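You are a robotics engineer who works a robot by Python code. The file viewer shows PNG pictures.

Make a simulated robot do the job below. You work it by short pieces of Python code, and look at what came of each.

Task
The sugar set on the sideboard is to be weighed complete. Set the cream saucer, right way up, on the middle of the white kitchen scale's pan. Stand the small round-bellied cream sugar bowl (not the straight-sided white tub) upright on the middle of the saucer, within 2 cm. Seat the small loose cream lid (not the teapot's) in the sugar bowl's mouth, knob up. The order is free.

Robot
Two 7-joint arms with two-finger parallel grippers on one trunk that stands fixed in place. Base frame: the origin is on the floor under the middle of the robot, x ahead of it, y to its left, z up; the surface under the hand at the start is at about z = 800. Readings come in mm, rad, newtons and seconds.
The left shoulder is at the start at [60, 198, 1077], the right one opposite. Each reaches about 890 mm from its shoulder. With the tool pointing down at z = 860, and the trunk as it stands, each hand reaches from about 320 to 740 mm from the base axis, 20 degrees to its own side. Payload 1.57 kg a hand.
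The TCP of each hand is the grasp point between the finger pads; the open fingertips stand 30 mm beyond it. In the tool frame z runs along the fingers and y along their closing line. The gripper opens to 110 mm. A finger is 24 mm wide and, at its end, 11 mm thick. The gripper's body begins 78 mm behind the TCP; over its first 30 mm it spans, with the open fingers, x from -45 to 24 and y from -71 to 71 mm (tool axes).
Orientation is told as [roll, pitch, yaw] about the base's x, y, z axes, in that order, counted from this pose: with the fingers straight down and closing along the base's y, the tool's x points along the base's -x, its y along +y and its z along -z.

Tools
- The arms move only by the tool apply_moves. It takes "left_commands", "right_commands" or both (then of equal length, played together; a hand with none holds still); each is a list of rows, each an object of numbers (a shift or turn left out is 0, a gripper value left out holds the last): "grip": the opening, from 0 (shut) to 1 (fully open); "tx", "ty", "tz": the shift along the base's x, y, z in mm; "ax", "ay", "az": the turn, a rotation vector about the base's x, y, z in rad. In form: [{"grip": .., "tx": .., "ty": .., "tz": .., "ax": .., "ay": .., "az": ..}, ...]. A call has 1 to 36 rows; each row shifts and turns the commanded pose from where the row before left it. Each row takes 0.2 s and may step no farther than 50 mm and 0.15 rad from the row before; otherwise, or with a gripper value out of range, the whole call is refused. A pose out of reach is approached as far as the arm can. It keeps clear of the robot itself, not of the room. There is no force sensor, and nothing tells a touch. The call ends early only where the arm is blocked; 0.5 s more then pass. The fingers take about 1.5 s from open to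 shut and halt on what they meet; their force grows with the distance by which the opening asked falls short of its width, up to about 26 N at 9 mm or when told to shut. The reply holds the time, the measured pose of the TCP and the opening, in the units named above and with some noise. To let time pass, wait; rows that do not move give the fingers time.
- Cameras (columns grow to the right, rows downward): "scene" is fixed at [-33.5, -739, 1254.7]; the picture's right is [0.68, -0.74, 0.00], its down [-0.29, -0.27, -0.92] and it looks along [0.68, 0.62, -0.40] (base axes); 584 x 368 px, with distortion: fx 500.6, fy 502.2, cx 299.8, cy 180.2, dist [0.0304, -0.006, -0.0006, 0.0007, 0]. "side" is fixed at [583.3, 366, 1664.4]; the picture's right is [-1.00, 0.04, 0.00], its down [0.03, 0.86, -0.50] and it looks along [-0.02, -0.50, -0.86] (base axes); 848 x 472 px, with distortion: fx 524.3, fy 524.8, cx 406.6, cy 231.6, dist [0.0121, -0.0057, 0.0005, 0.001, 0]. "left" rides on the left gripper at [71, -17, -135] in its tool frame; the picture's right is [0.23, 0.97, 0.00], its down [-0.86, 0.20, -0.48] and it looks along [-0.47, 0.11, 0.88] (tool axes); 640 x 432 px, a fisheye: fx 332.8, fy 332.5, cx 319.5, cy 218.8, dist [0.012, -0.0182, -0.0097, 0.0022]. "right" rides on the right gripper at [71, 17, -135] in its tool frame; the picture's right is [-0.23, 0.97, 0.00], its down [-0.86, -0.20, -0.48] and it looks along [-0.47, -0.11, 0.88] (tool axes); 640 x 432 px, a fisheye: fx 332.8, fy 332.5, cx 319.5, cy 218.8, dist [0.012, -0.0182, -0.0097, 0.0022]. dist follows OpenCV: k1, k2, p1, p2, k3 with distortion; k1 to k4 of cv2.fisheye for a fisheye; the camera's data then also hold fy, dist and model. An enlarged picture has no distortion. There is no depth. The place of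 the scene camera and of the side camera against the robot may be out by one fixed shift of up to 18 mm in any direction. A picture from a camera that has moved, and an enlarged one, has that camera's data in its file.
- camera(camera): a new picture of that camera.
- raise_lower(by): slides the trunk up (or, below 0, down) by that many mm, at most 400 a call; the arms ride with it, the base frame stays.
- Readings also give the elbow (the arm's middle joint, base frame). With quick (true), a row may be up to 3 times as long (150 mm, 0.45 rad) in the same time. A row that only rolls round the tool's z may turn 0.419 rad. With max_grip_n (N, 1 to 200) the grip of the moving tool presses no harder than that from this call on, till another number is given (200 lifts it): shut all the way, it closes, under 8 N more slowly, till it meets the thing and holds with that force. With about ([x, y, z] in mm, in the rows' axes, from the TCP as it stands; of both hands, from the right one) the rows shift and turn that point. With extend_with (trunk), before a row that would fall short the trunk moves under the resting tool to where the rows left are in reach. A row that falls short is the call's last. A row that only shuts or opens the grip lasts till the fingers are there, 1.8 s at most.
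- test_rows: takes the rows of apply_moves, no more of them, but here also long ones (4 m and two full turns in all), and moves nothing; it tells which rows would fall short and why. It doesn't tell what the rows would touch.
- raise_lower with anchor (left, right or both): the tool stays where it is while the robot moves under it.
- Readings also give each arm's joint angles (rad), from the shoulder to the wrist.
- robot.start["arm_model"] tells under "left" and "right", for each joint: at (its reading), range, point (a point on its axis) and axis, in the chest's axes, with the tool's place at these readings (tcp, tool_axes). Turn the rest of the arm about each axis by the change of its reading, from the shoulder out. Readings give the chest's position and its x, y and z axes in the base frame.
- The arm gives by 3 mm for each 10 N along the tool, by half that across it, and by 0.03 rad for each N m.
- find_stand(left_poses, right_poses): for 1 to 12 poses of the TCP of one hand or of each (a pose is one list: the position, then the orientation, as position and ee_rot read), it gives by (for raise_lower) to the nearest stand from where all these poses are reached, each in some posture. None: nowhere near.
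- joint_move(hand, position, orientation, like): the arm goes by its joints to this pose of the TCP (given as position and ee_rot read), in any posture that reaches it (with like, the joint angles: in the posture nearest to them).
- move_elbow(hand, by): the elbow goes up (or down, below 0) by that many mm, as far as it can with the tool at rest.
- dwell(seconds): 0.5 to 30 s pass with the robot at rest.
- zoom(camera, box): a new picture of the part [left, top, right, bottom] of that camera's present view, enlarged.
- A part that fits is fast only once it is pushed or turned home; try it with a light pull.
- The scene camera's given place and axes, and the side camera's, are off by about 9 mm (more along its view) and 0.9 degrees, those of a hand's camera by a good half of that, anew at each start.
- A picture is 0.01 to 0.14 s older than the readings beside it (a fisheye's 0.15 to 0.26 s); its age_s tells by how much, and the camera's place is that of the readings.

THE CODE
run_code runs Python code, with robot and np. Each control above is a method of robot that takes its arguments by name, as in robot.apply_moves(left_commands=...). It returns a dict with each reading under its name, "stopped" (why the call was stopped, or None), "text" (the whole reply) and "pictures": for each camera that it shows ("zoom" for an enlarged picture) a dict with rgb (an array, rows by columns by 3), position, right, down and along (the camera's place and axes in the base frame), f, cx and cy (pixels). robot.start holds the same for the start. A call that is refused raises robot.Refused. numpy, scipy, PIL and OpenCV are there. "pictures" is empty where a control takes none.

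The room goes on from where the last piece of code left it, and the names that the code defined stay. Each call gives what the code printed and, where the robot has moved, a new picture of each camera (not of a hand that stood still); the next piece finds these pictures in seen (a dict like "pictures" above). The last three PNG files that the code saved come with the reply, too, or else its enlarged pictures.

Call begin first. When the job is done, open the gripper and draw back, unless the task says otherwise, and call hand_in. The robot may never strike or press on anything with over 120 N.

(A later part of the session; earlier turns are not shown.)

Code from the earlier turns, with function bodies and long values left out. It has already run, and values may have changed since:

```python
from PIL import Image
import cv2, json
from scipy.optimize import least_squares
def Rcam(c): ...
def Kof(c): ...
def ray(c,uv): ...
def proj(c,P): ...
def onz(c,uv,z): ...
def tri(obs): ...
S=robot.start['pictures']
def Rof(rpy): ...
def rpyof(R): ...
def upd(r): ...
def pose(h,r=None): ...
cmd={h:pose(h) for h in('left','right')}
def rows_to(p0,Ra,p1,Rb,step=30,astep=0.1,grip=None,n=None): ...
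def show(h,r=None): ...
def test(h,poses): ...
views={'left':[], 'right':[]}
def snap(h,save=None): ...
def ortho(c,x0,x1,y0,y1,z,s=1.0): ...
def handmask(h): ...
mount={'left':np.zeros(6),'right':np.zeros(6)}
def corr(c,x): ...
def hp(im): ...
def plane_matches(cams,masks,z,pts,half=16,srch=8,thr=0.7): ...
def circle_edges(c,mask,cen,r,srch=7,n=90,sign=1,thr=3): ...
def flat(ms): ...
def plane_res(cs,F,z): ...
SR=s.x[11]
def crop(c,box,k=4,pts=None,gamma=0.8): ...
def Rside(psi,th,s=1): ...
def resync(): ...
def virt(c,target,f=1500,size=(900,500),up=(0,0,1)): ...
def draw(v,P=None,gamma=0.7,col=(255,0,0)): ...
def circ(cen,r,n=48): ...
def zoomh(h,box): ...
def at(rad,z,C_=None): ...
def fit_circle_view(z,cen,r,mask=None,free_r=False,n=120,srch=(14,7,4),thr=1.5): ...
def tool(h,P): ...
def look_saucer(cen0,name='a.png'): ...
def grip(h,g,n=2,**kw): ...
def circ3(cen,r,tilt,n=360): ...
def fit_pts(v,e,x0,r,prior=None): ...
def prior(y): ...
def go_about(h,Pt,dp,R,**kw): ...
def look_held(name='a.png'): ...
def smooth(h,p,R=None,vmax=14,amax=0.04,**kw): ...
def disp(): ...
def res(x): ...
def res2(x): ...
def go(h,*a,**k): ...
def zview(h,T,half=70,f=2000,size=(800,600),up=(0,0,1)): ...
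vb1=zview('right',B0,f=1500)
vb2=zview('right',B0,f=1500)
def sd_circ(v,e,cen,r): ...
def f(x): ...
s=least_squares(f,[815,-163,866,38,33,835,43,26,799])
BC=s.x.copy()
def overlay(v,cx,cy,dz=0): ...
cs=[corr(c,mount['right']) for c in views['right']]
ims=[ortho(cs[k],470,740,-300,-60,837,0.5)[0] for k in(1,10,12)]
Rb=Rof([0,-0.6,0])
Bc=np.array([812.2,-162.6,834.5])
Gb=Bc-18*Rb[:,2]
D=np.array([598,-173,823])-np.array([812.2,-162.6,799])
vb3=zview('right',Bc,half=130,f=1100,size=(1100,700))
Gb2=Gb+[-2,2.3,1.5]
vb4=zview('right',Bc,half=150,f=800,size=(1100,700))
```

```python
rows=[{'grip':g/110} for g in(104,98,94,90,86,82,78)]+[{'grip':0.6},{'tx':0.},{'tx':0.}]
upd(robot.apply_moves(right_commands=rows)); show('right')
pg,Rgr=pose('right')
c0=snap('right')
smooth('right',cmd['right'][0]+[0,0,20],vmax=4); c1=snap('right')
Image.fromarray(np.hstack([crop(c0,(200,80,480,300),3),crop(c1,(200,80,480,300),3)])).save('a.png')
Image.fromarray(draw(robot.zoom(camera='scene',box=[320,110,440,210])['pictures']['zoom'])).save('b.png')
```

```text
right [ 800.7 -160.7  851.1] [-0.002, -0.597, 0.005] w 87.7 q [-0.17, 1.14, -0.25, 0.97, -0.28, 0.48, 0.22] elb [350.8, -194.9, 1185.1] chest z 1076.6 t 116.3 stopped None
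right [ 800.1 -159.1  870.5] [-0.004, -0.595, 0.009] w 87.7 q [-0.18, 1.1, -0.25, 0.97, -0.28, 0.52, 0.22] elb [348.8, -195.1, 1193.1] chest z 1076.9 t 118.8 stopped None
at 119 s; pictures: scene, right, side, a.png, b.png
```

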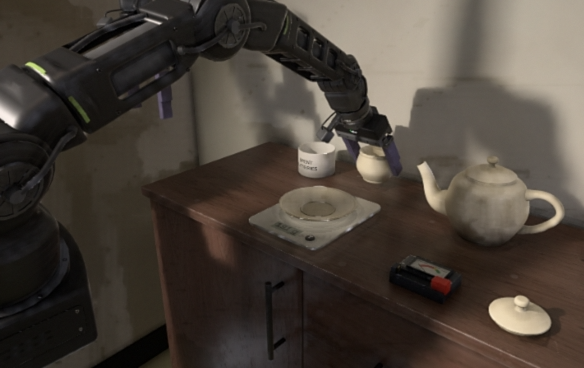

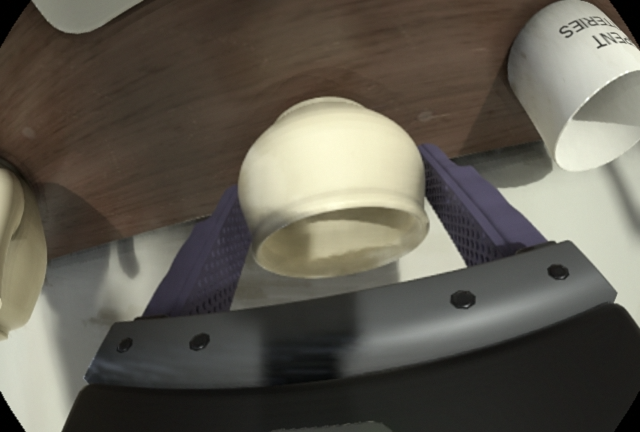

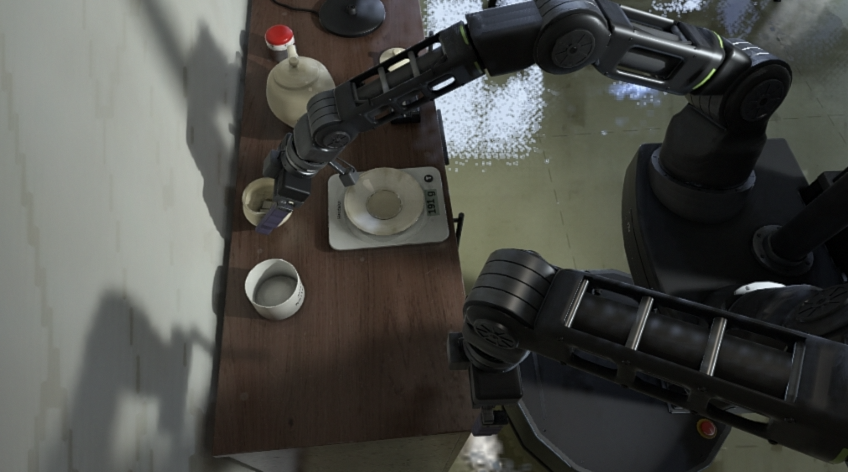

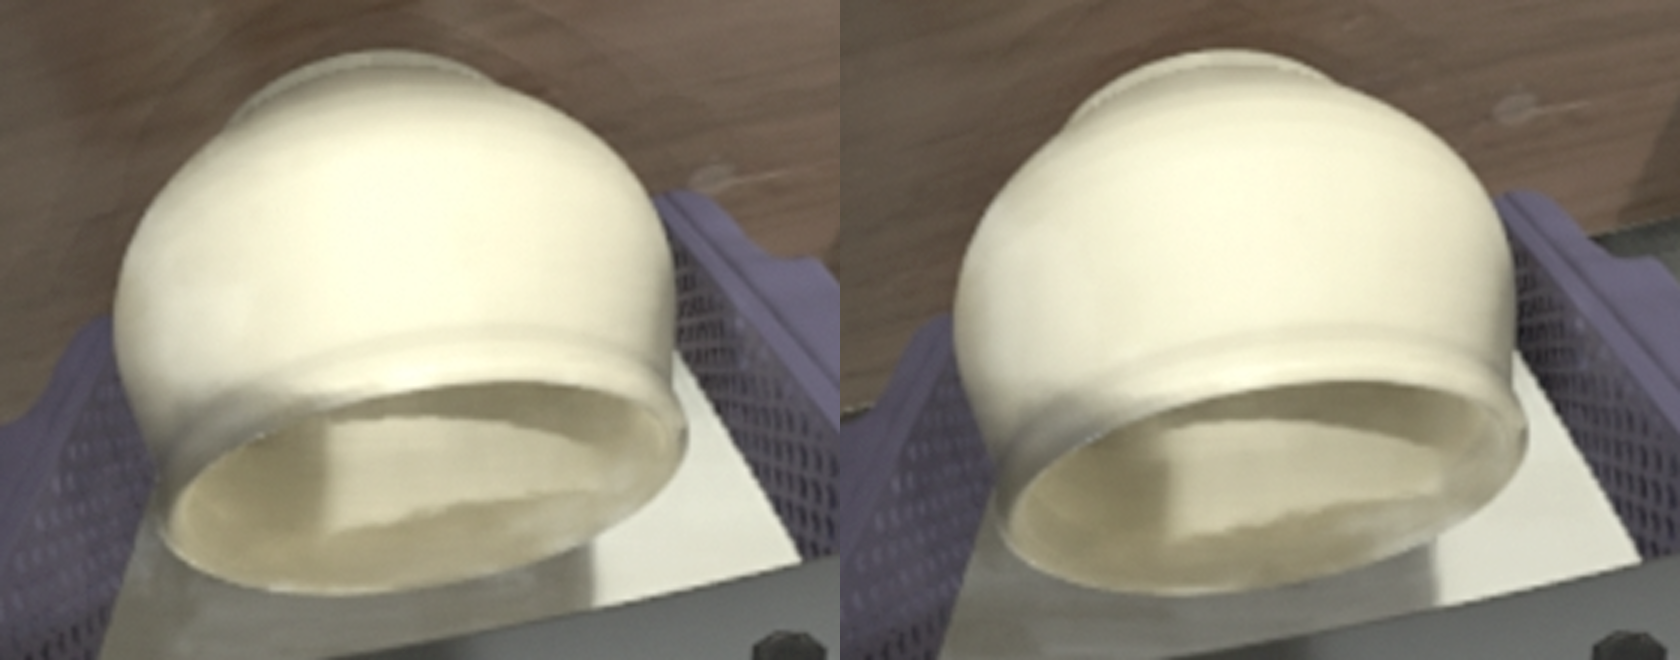

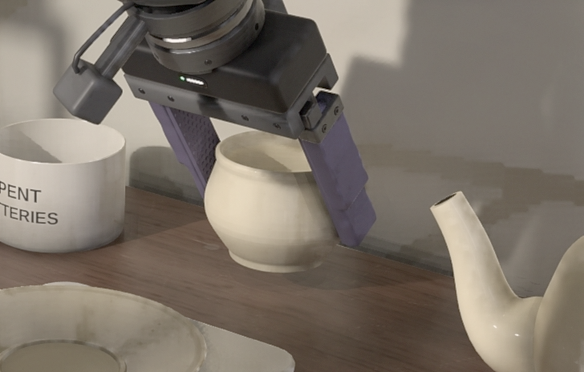

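```python
smooth('right',cmd['right'][0]+[-10,0,45],vmax=8)
smooth('right',[587.5,-173.5,cmd['right'][0][2]],vmax=14)
smooth('right',cmd['right'][0]+[0,0,-15],vmax=6)
c=snap('right'); p,R=pose('right')
bt=(np.array([811.2,-160.7,800.5])-pg)@Rgr; foot=p+R@bt; print('foot',foot)
vv=zview('right',np.array([598,-173,840.]),half=170,f=750,size=(1100,800))
Image.fromarray(draw(vv,np.r_[circ([598,-173,837.5],SR,96),circ([598,-173,825],32),circ(foot,28.5)],gamma=1)).save('a.png')
Image.fromarray(draw(robot.zoom(camera='scene',box=[240,130,400,260])['pictures']['zoom'])).save('b.png')
```

```text
right [ 792.  -160.3  914.4] [-0.002, -0.595, 0.009] w 87.7 q [-0.21, 1.0, -0.26, 1.04, -0.28, 0.56, 0.22] elb [331.9, -197.1, 1226.0] chest z 1076.9 t 121.4 stopped None
right [ 587.3 -173.3  914.2] [-0.002, -0.595, 0.008] w 87.7 q [-0.72, 0.51, -0.72, 2.06, -0.44, 0.12, 0.48] elb [208.5, -193.8, 1351.3] chest z 1077.2 t 126.0 stopped None
right [ 588.  -174.   901.6] [-0.002, -0.595, 0.009] w 87.7 q [-0.7, 0.55, -0.72, 2.07, -0.44, 0.07, 0.48] elb [218.2, -189.7, 1346.2] chest z 1077.2 t 127.2 stopped None
foot [ 598.4 -174.   851. ]
at 128 s; pictures: scene, right, side, a.png, b.png
```

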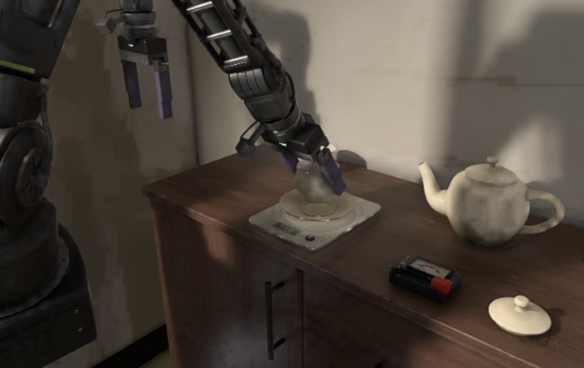

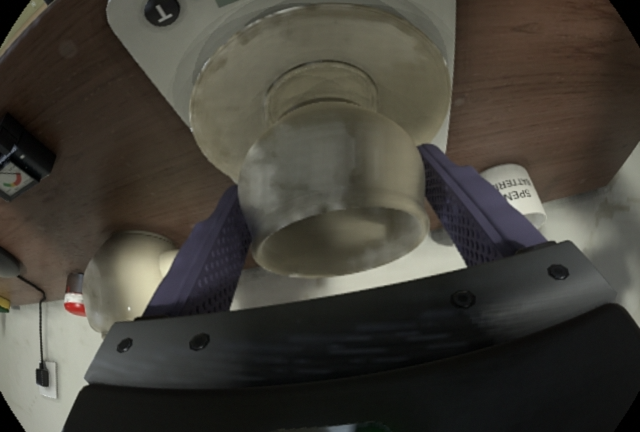

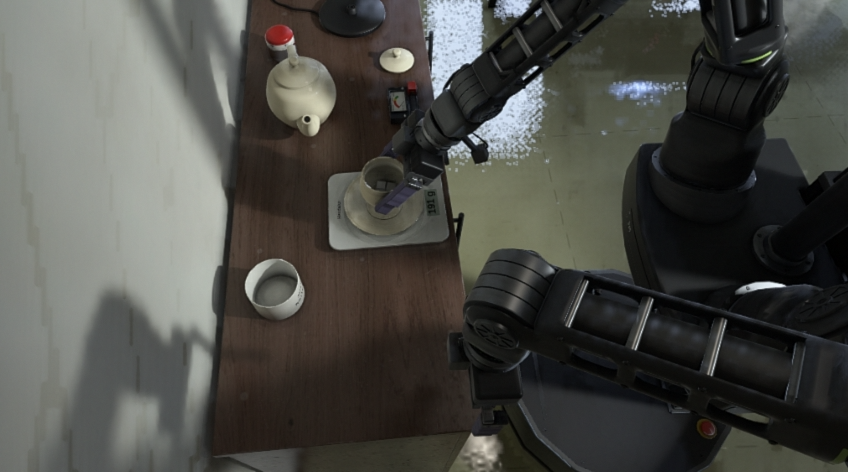

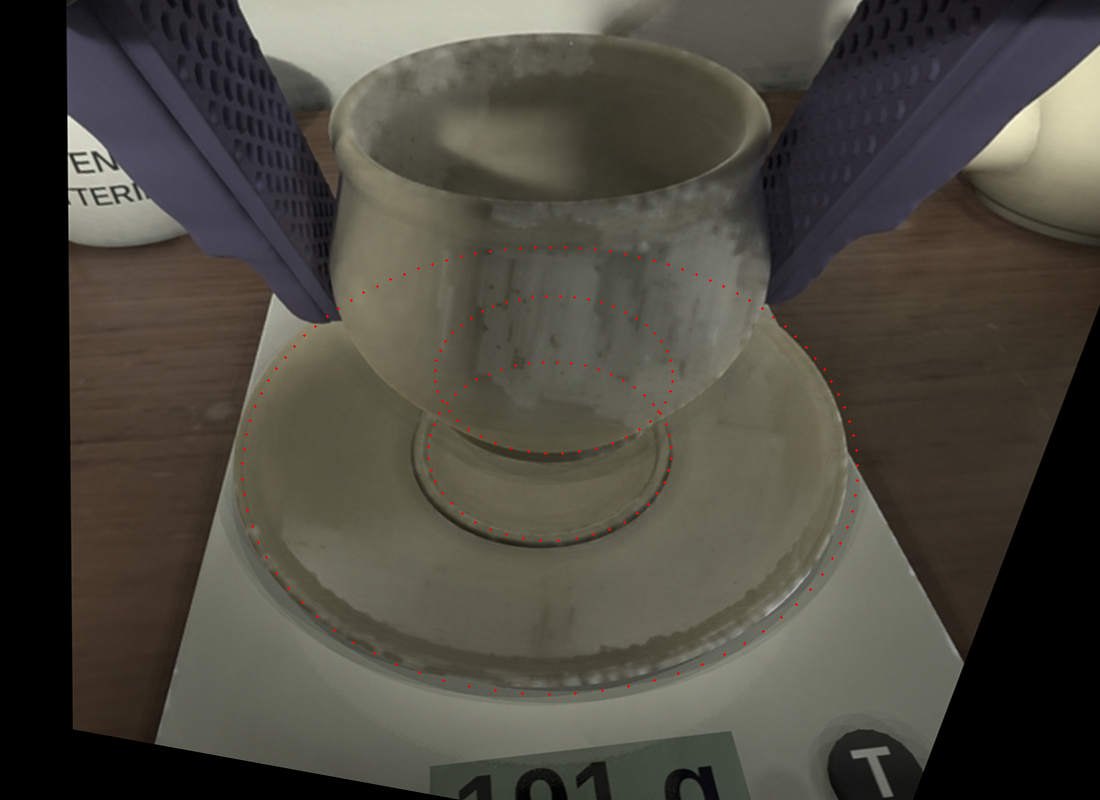

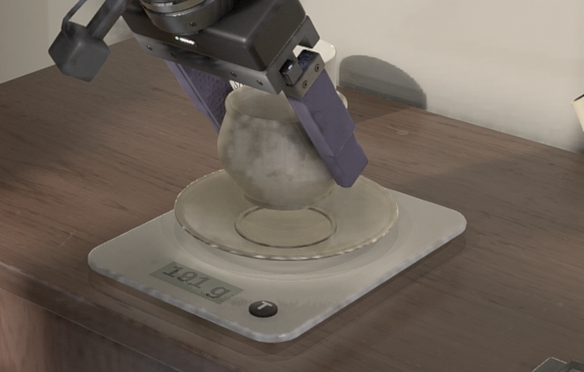

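```python
smooth('right',cmd['right'][0]+[0.3,3.3,-21],vmax=5)
c=snap('right'); p,R=pose('right'); foot=p+R@bt; print('foot',foot)
vv=zview('right',np.array([598,-171,835.]),half=130,f=1100,size=(1100,700))
Image.fromarray(draw(vv,gamma=0.8)).save('a.png')
Image.fromarray(draw(robot.zoom(camera='scene',box=[260,160,380,250])['pictures']['zoom'])).save('b.png')
Image.fromarray(draw(robot.zoom(camera='side',box=[320,150,450,255])['pictures']['zoom'])).save('c.png')
```

```text
right [ 588.  -171.5  879.4] [-0.002, -0.595, 0.008] w 87.7 q [-0.69, 0.61, -0.71, 2.07, -0.42, 0.01, 0.5] elb [227.7, -177.6, 1336.7] chest z 1077.2 t 129.3 stopped None
foot [ 598.4 -171.5  828.8]
at 130 s; pictures: scene, right, side, a.png, b.png, c.png
```

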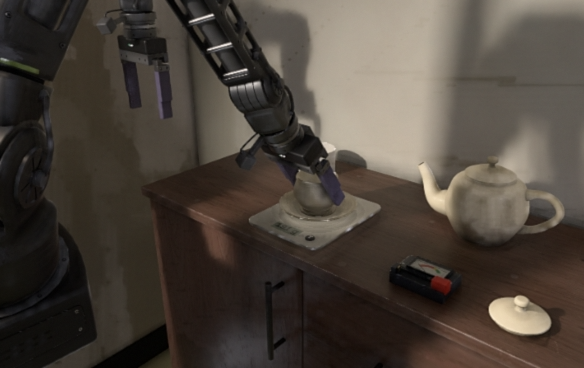

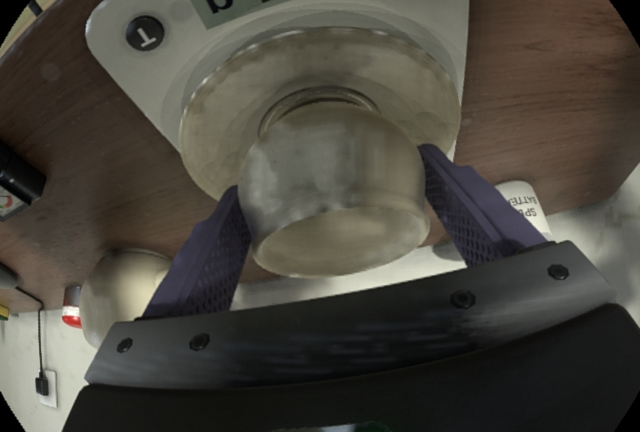

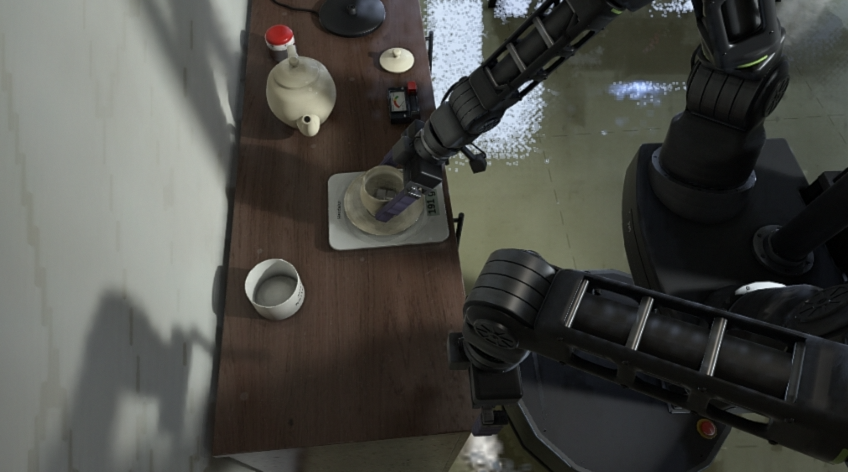

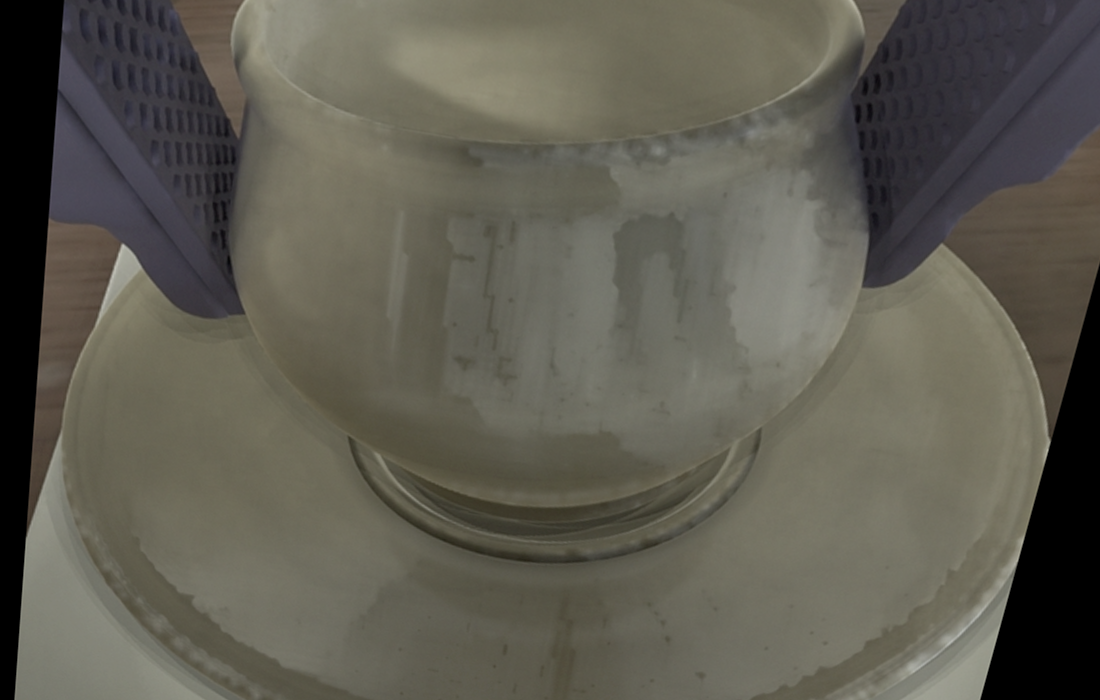

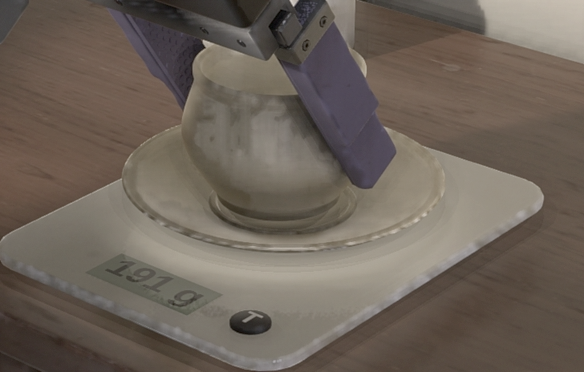

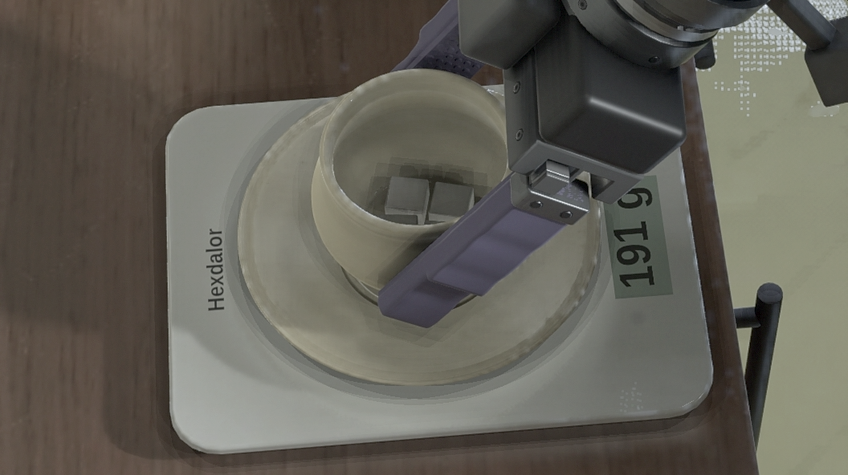

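```python
def dd(): return cv2.resize(draw(robot.zoom(camera='scene',box=[260,190,350,250])['pictures']['zoom']),None,fx=0.9,fy=0.9)
out=[]
for dz in(2.5,1.5,1.5):
    go('right',cmd['right'][0]+[0,0,-dz],step=1); robot.dwell(seconds=0.8); out.append(dd())
Image.fromarray(np.hstack(out)).save('a.png')
```

```text
right [ 588.8 -171.5  878.7] [-0.002, -0.595, 0.009] w 87.7 q [-0.69, 0.62, -0.71, 2.07, -0.42, 0.0, 0.5] elb [230.1, -176.1, 1334.6] chest z 1077.2 t 130.9 stopped None
right [ 588.  -170.3  876.3] [-0.002, -0.595, 0.009] w 87.7 q [-0.69, 0.62, -0.72, 2.07, -0.42, 0.0, 0.5] elb [234.2, -176.1, 1336.0] chest z 1077.2 t 132.2 stopped None
right [ 587.6 -170.4  874.6] [-0.002, -0.595, 0.009] w 87.7 q [-0.69, 0.63, -0.71, 2.07, -0.42, -0.0, 0.5] elb [234.5, -174.6, 1335.2] chest z 1077.2 t 133.5 stopped None
at 134 s; pictures: scene, right, side, a.png
```

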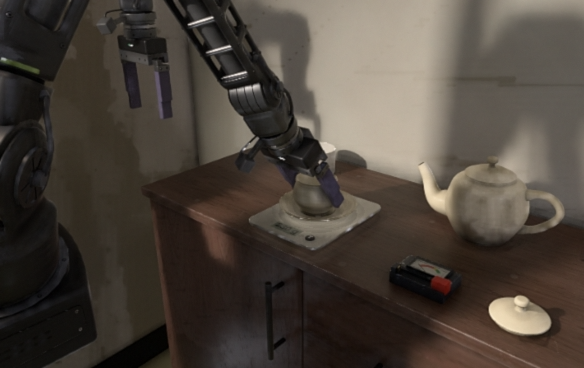

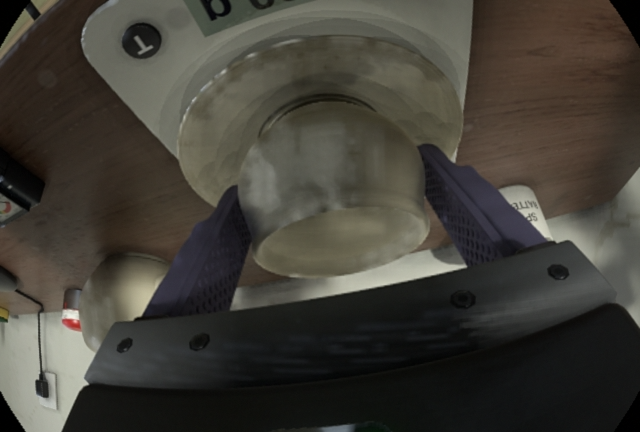

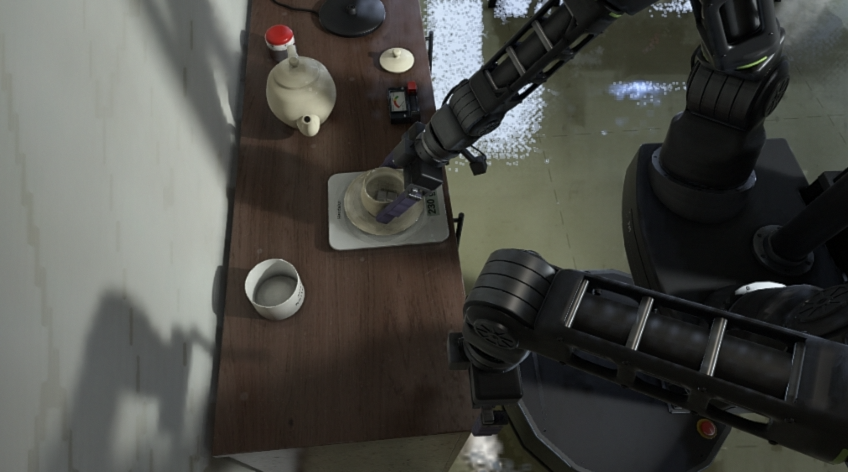

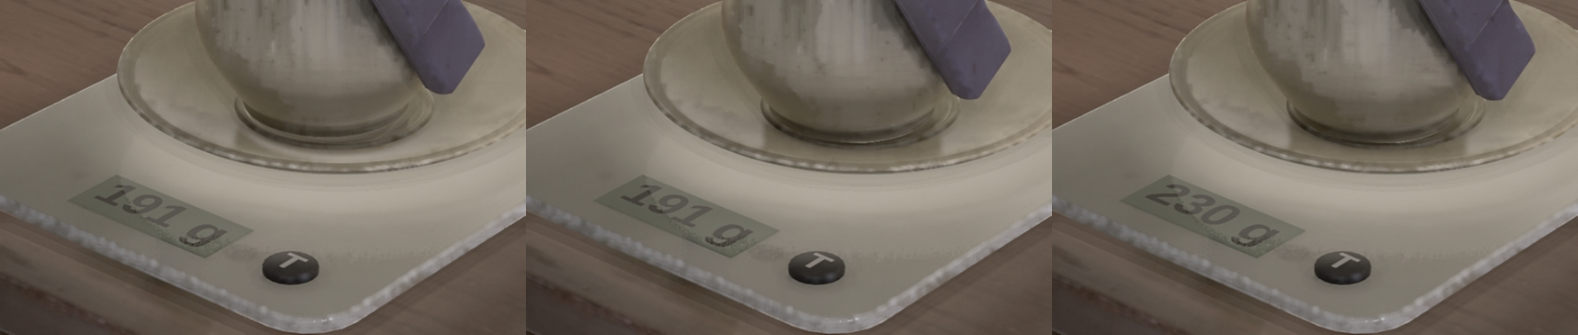

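```python
go('right',cmd['right'][0]+[0.7,-0.8,0],step=1)
go('right',cmd['right'][0]+[0,0,-1.0],step=0.5); robot.dwell(seconds=0.8); a=dd()
rows=[{'grip':g/110} for g in(80,84,88,92,96,100,104,108)]+[{'tx':0.},{'tx':0.}]
upd(robot.apply_moves(right_commands=rows)); show('right'); robot.dwell(seconds=1); b=dd()
Image.fromarray(np.hstack([a,b])).save('a.png')
vv=zview('right',np.array([598,-171,845.]),half=150,f=900,size=(1100,800))
Image.fromarray(draw(vv,gamma=0.8)).save('b.png')
```

```text
right [ 589.1 -170.4  875. ] [-0.002, -0.595, 0.009] w 87.7 q [-0.68, 0.63, -0.71, 2.07, -0.42, 0.0, 0.5] elb [234.5, -174.6, 1335.2] chest z 1077.2 t 134.8 stopped None
right [ 589.  -170.6  874.9] [-0.002, -0.595, 0.009] w 87.7 q [-0.68, 0.63, -0.71, 2.07, -0.42, -0.0, 0.5] elb [234.5, -174.6, 1335.2] chest z 1077.2 t 135.3 stopped None
right [ 588.2 -171.4  872.5] [0.002, -0.599, 0.003] w 108.1 q [-0.68, 0.63, -0.71, 2.07, -0.42, -0.01, 0.5] elb [232.0, -175.9, 1334.3] chest z 1077.2 t 139.1 stopped None
at 140 s; pictures: scene, right, side, a.png, b.png
```

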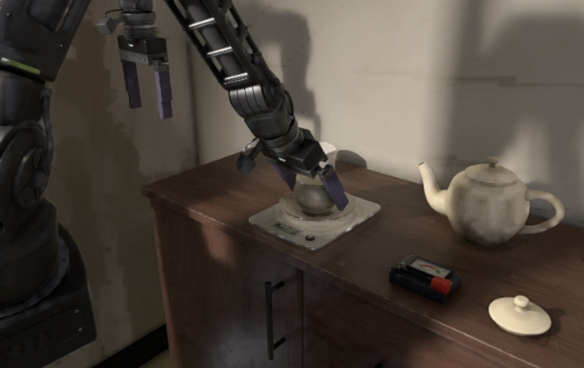

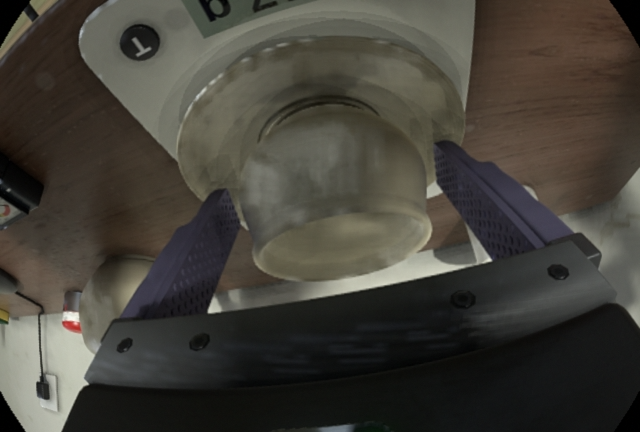

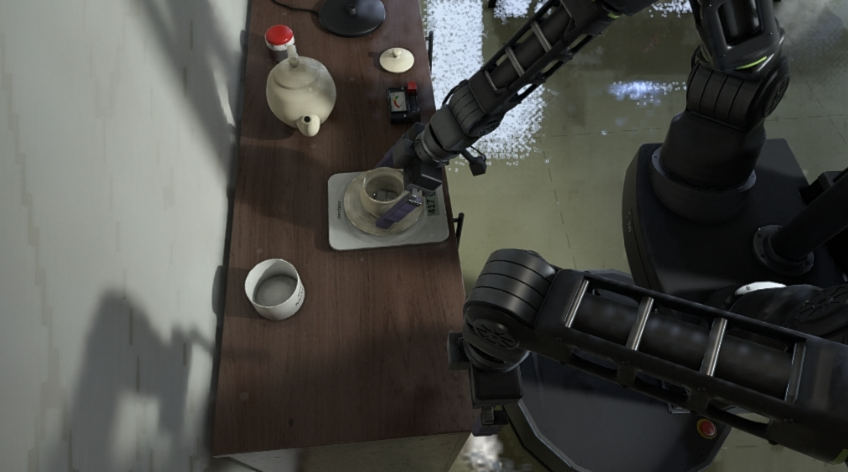

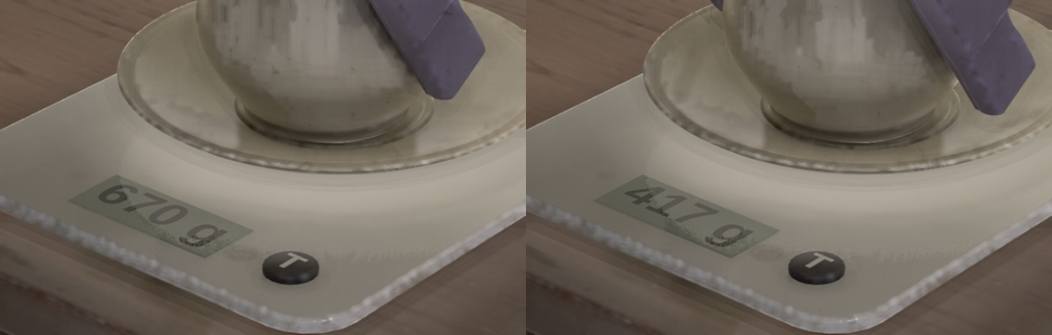

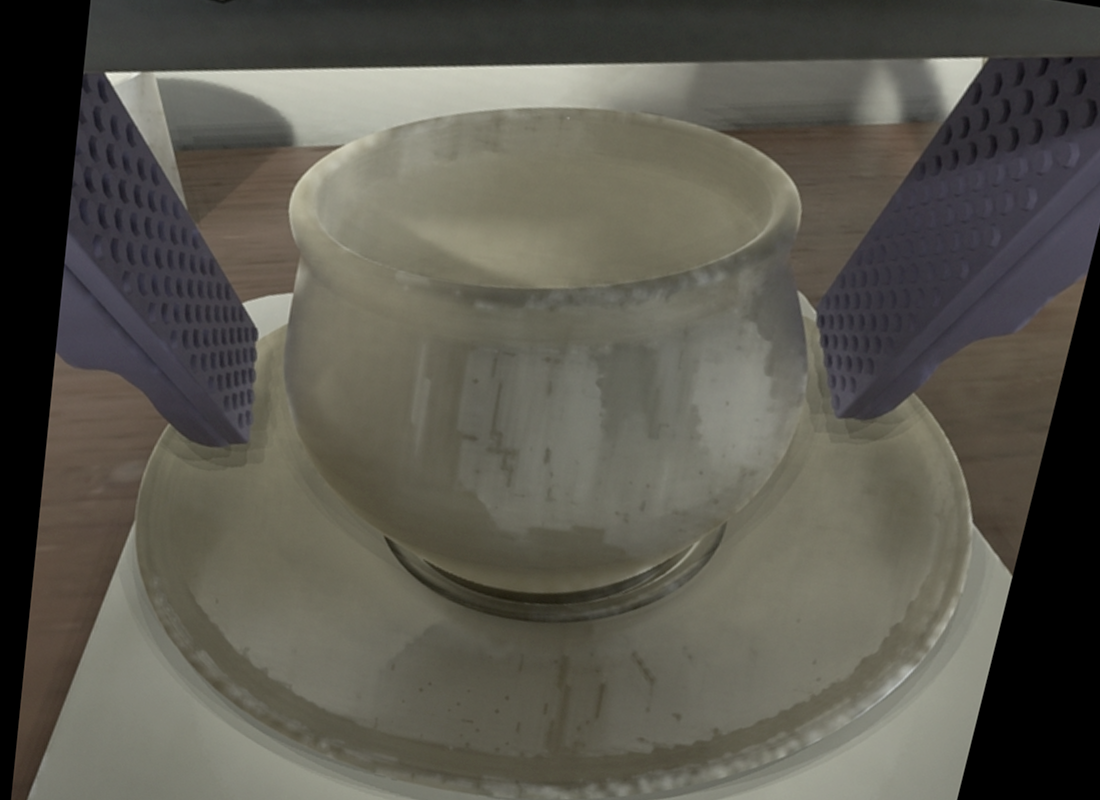

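```python
smooth('right',cmd['right'][0]-75*Rb[:,2],vmax=10)
go('right',[560,-172,965],[0,-0.2,0],step=15); snap('right')
B2=np.array([598.5,-171,888.])
vm1=zview('right',B2,half=110,f=1100,size=(800,700))
go('right',[560,-400,970],[0,-0.2,0]); 
go('right',[535,-565,915],[0,-0.2,0]); snap('right')
L0=np.array([562,-572,820.])
vl1=zview('right',L0,half=80,f=1600,size=(800,700))
go('right',[490,-500,900],[0,-0.5,-0.5]); snap('right')
vl2=zview('right',L0,half=80,f=1600,size=(800,700))
Image.fromarray(draw(vm1,gamma=1)).save('a.png')
Image.fromarray(np.hstack([draw(vl1,gamma=1.5),draw(vl2,gamma=1.5)])).save('b.png')
```

```text
right [ 546.5 -169.6  934.9] [0.002, -0.599, 0.003] w 108.1 q [-0.98, 0.42, -0.94, 2.21, -0.44, 0.12, 0.5] elb [164.7, -194.3, 1370.2] chest z 1077.2 t 143.0 stopped None
right [ 560.6 -169.6  963.8] [0.002, -0.194, 0.003] w 108.1 q [-0.59, 0.48, -0.55, 1.74, -0.16, 0.83, 0.18] elb [211.2, -215.8, 1348.8] chest z 1077.2 t 144.9 stopped None
right [ 560.3 -400.3  968.7] [0.006, -0.193, 0.004] w 108.1 q [-0.11, 0.42, -0.55, 1.54, -0.03, 0.92, -0.39] elb [214.8, -290.5, 1330.0] chest z 1076.0 t 147.5 stopped None
right [ 537.5 -564.1  912.6] [0.002, -0.193, 0.002] w 108.1 q [0.34, 0.61, -0.48, 1.23, 0.16, 0.98, -0.79] elb [246.1, -356.5, 1267.7] chest z 1076.0 t 149.7 stopped None
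right [ 489.  -498.1  899.5] [0.004, -0.494, -0.498] w 108.1 q [-0.1, 0.3, -0.78, 1.99, 0.02, 0.23, -0.18] elb [177.2, -310.3, 1342.6] chest z 1076.0 t 151.9 stopped None
at 152 s; pictures: scene, right, side, a.png, b.png
```

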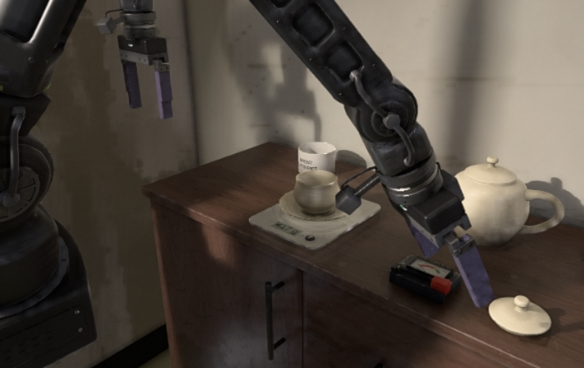

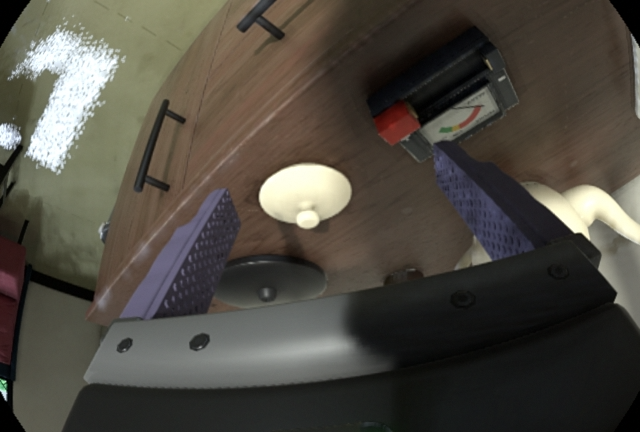

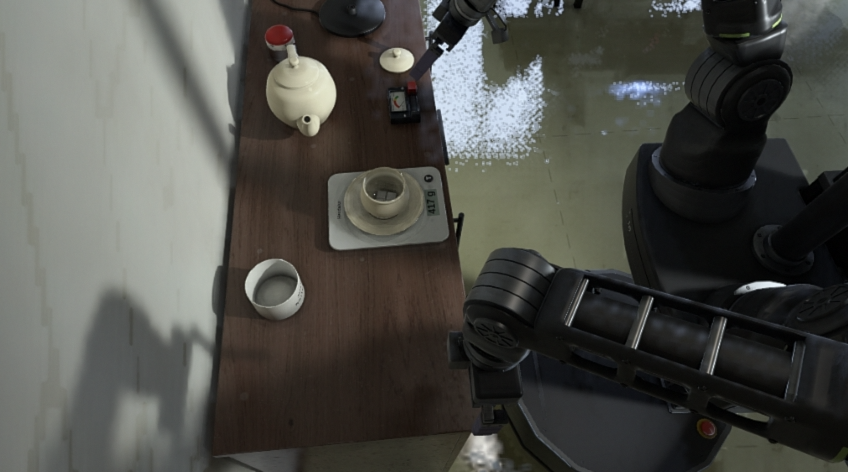

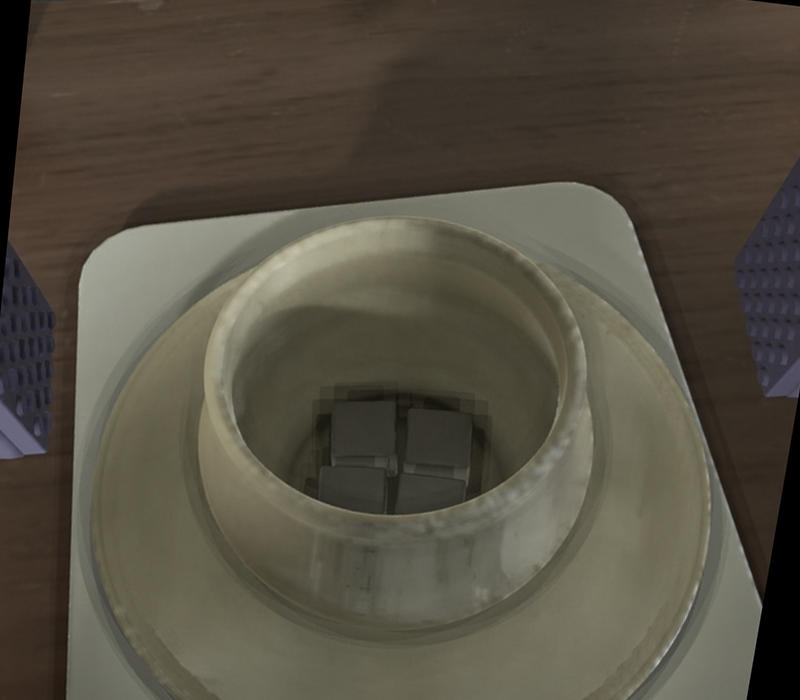

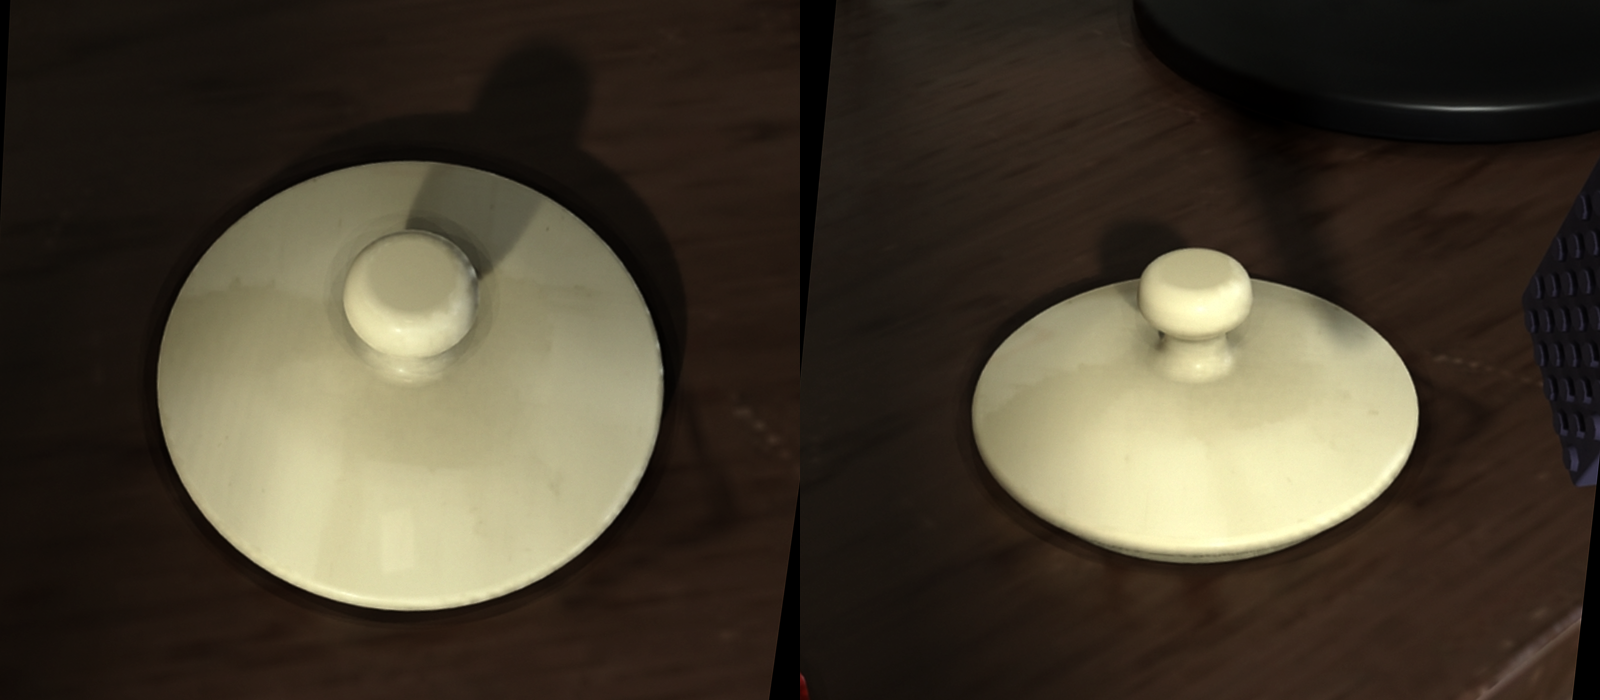

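```python
def f(x):
    cx,cy,ze,re,zk,rk,zt=x
    return np.r_[sd_circ(vl1,[(157,385),(664,385),(410,161),(410,609)],[cx,cy,ze],re),sd_circ(vl2,[(172,412),(618,412),(395,552),(300,291)],[cx,cy,ze],re),
     sd_circ(vl1,[(344,295),(479,295)],[cx,cy,zk],rk),sd_circ(vl2,[(339,296),(452,296)],[cx,cy,zk],rk),
     proj(vl1,[cx,cy,zk])-[411.5,294],proj(vl2,[cx,cy,zk])-[395.5,294],proj(vl1,[cx,cy,zt])-[412,278],proj(vl2,[cx,cy,zt])-[396,272]]
s=least_squares(f,[562,-572,810,40,832,10,838]); print(s.x,s.fun); LC=s.x.copy()
s=least_squares(lambda x:np.r_[sd_circ(vm1,[(204,372),(586,368),(395,216)],[x[0],x[1],x[2]-1.5],40.2),sd_circ(vm1,[(395,516)],x,35.7),(x[2]-888)*.5],[598,-171,888]); print(s.x,s.fun)
print(tri([(corr(views['right'][7],mount['right']),(346,206)),(corr(views['right'][8],mount['right']),(372,184))]))
Rl=Rof([0,-0.15,0])
K=np.array([LC[0],LC[1],LC[4]])
test('right',[(K+[0,0,80],Rl),(K-22*Rl[:,2],Rl),(K+[0,0,150],Rl),([595,-171,990],Rl),([595,-171,930],Rl)])
Rl=Rof([0,0,0])
test('right',[(K+[0,0,80],Rl),(K-22*Rl[:,2],Rl),(K+[0,0,150],Rl),([595,-171,990],Rl),([595,-171,930],Rl)])
```

```text
[ 566.2 -574.4  805.7   39.5  828.2    9.7  832.7] [-0.1  0.8 -1.3  1.  -0.3 -0.2 -0.9  0.6 -0.6  0.1  0.9 -0.3  0.3  0.2
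 -0.6 -0.1  0.  -0.1 -1.1  0. ]
[ 598.2 -170.1  885.1] [ 1.2  1.3 -1.3 -1.  -1.5]
(array([ 566.4, -572. ,  823.8]), [np.float64(0.3858974373293967), np.float64(0.385897437329305)])
every row is in reach
right hand would fall short: row 3, 4 (row 3: joint 6 at its end (1 is at the shoulder); short by 52.0 mm and 0.017 rad; another posture of the arm reaches the last pose; with extend_with the robot looks for a place from which the rows are in reach)
at 152 s; pictures: scene, side
```

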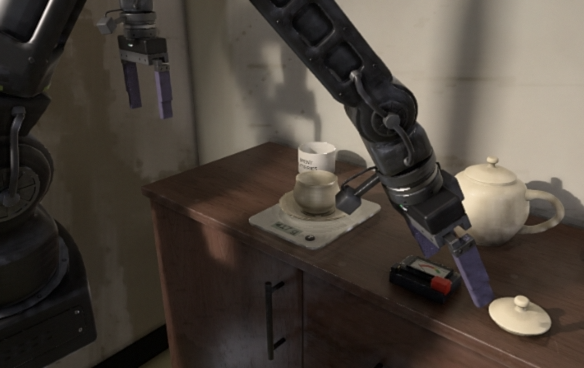

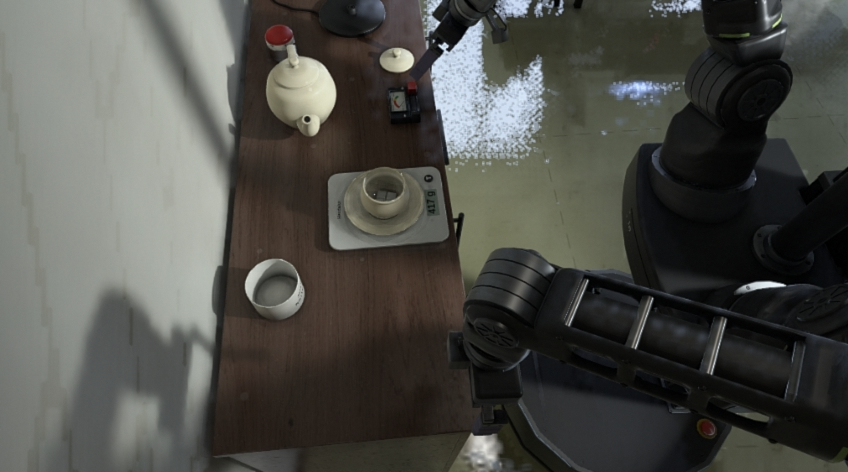

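```python
Rl=Rof([0,-0.15,0])
go('right',K-80*Rl[:,2],Rl,step=20,grip=45/110)
go('right',K-52*Rl[:,2],Rl,step=8); snap('right')
vl3=zview('right',K-[0,0,10],half=100,f=1300,size=(900,750))
Image.fromarray(draw(vl3,np.r_[circ([LC[0],LC[1],LC[2]],LC[3]),circ(K,LC[5],24)],gamma=1.4)).save('a.png')
print(tool('right',K))
```

```text
right [ 554.6 -574.3  906.4] [0.004, -0.144, 0.005] w 44.9 q [0.39, 0.74, -0.44, 1.02, 0.14, 1.1, -0.75] elb [266.7, -364.7, 1234.4] chest z 1076.0 t 154.2 stopped None
right [ 557.8 -574.3  879.1] [0.003, -0.145, 0.002] w 44.9 q [0.41, 0.78, -0.43, 1.02, 0.15, 1.05, -0.76] elb [275.5, -369.4, 1221.8] chest z 1076.0 t 155.3 stopped None
[-1.  -0.3 51.6]
at 156 s; pictures: scene, right, side, a.png
```

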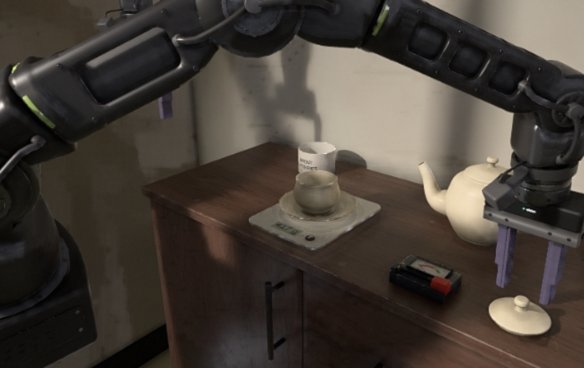

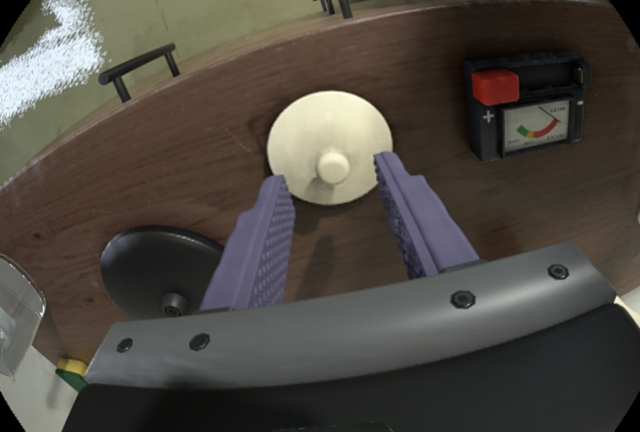

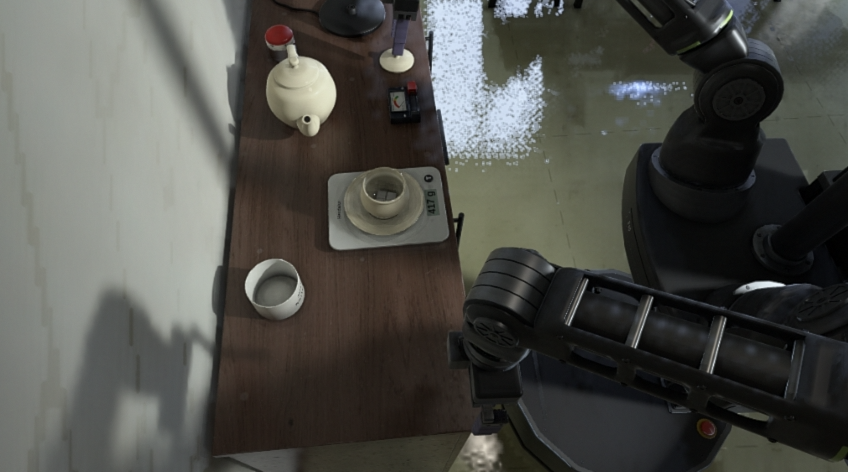

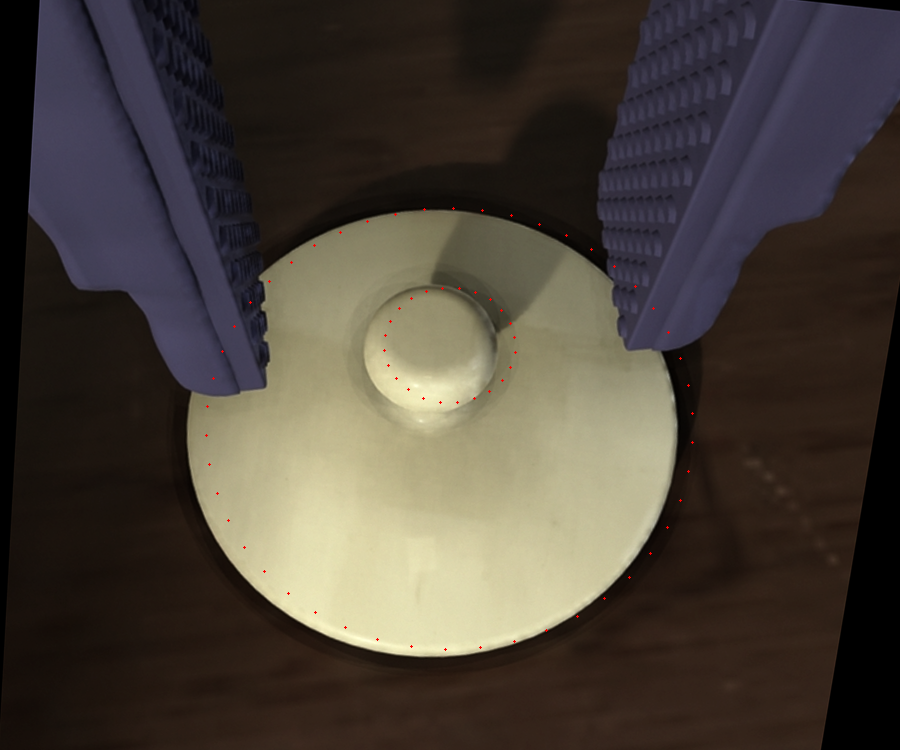

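```python
K2=K+[-0.8,2.7,0.8]
go('right',K2-42*Rl[:,2]+[0.5,0,0],step=4)
smooth('right',K2-23*Rl[:,2]+[0.5,0,0],vmax=4); snap('right')
print(tool('right',K2))
vl3=zview('right',K2-[0,0,10],half=100,f=1200,size=(900,750))
Image.fromarray(draw(vl3,np.r_[circ(K2-[0,0,22.5],LC[3]),circ(K2,LC[5],24)],gamma=1.4)).save('a.png')
Image.fromarray(draw(robot.zoom(camera='scene',box=[470,270,570,350])['pictures']['zoom'],gamma=1)).save('b.png')
```

```text
right [ 560.8 -571.1  869.4] [0.003, -0.145, 0.002] w 44.9 q [0.41, 0.8, -0.43, 1.03, 0.15, 1.03, -0.75] elb [275.0, -367.3, 1217.6] chest z 1076.0 t 156.9 stopped None
right [ 562.9 -570.3  851.5] [0.003, -0.145, 0.002] w 44.9 q [0.42, 0.83, -0.42, 1.02, 0.15, 1.0, -0.75] elb [285.0, -370.6, 1211.5] chest z 1076.0 t 158.7 stopped None
[ 0.7 -1.5 22.6]
at 159 s; pictures: scene, right, side, a.png, b.png
```

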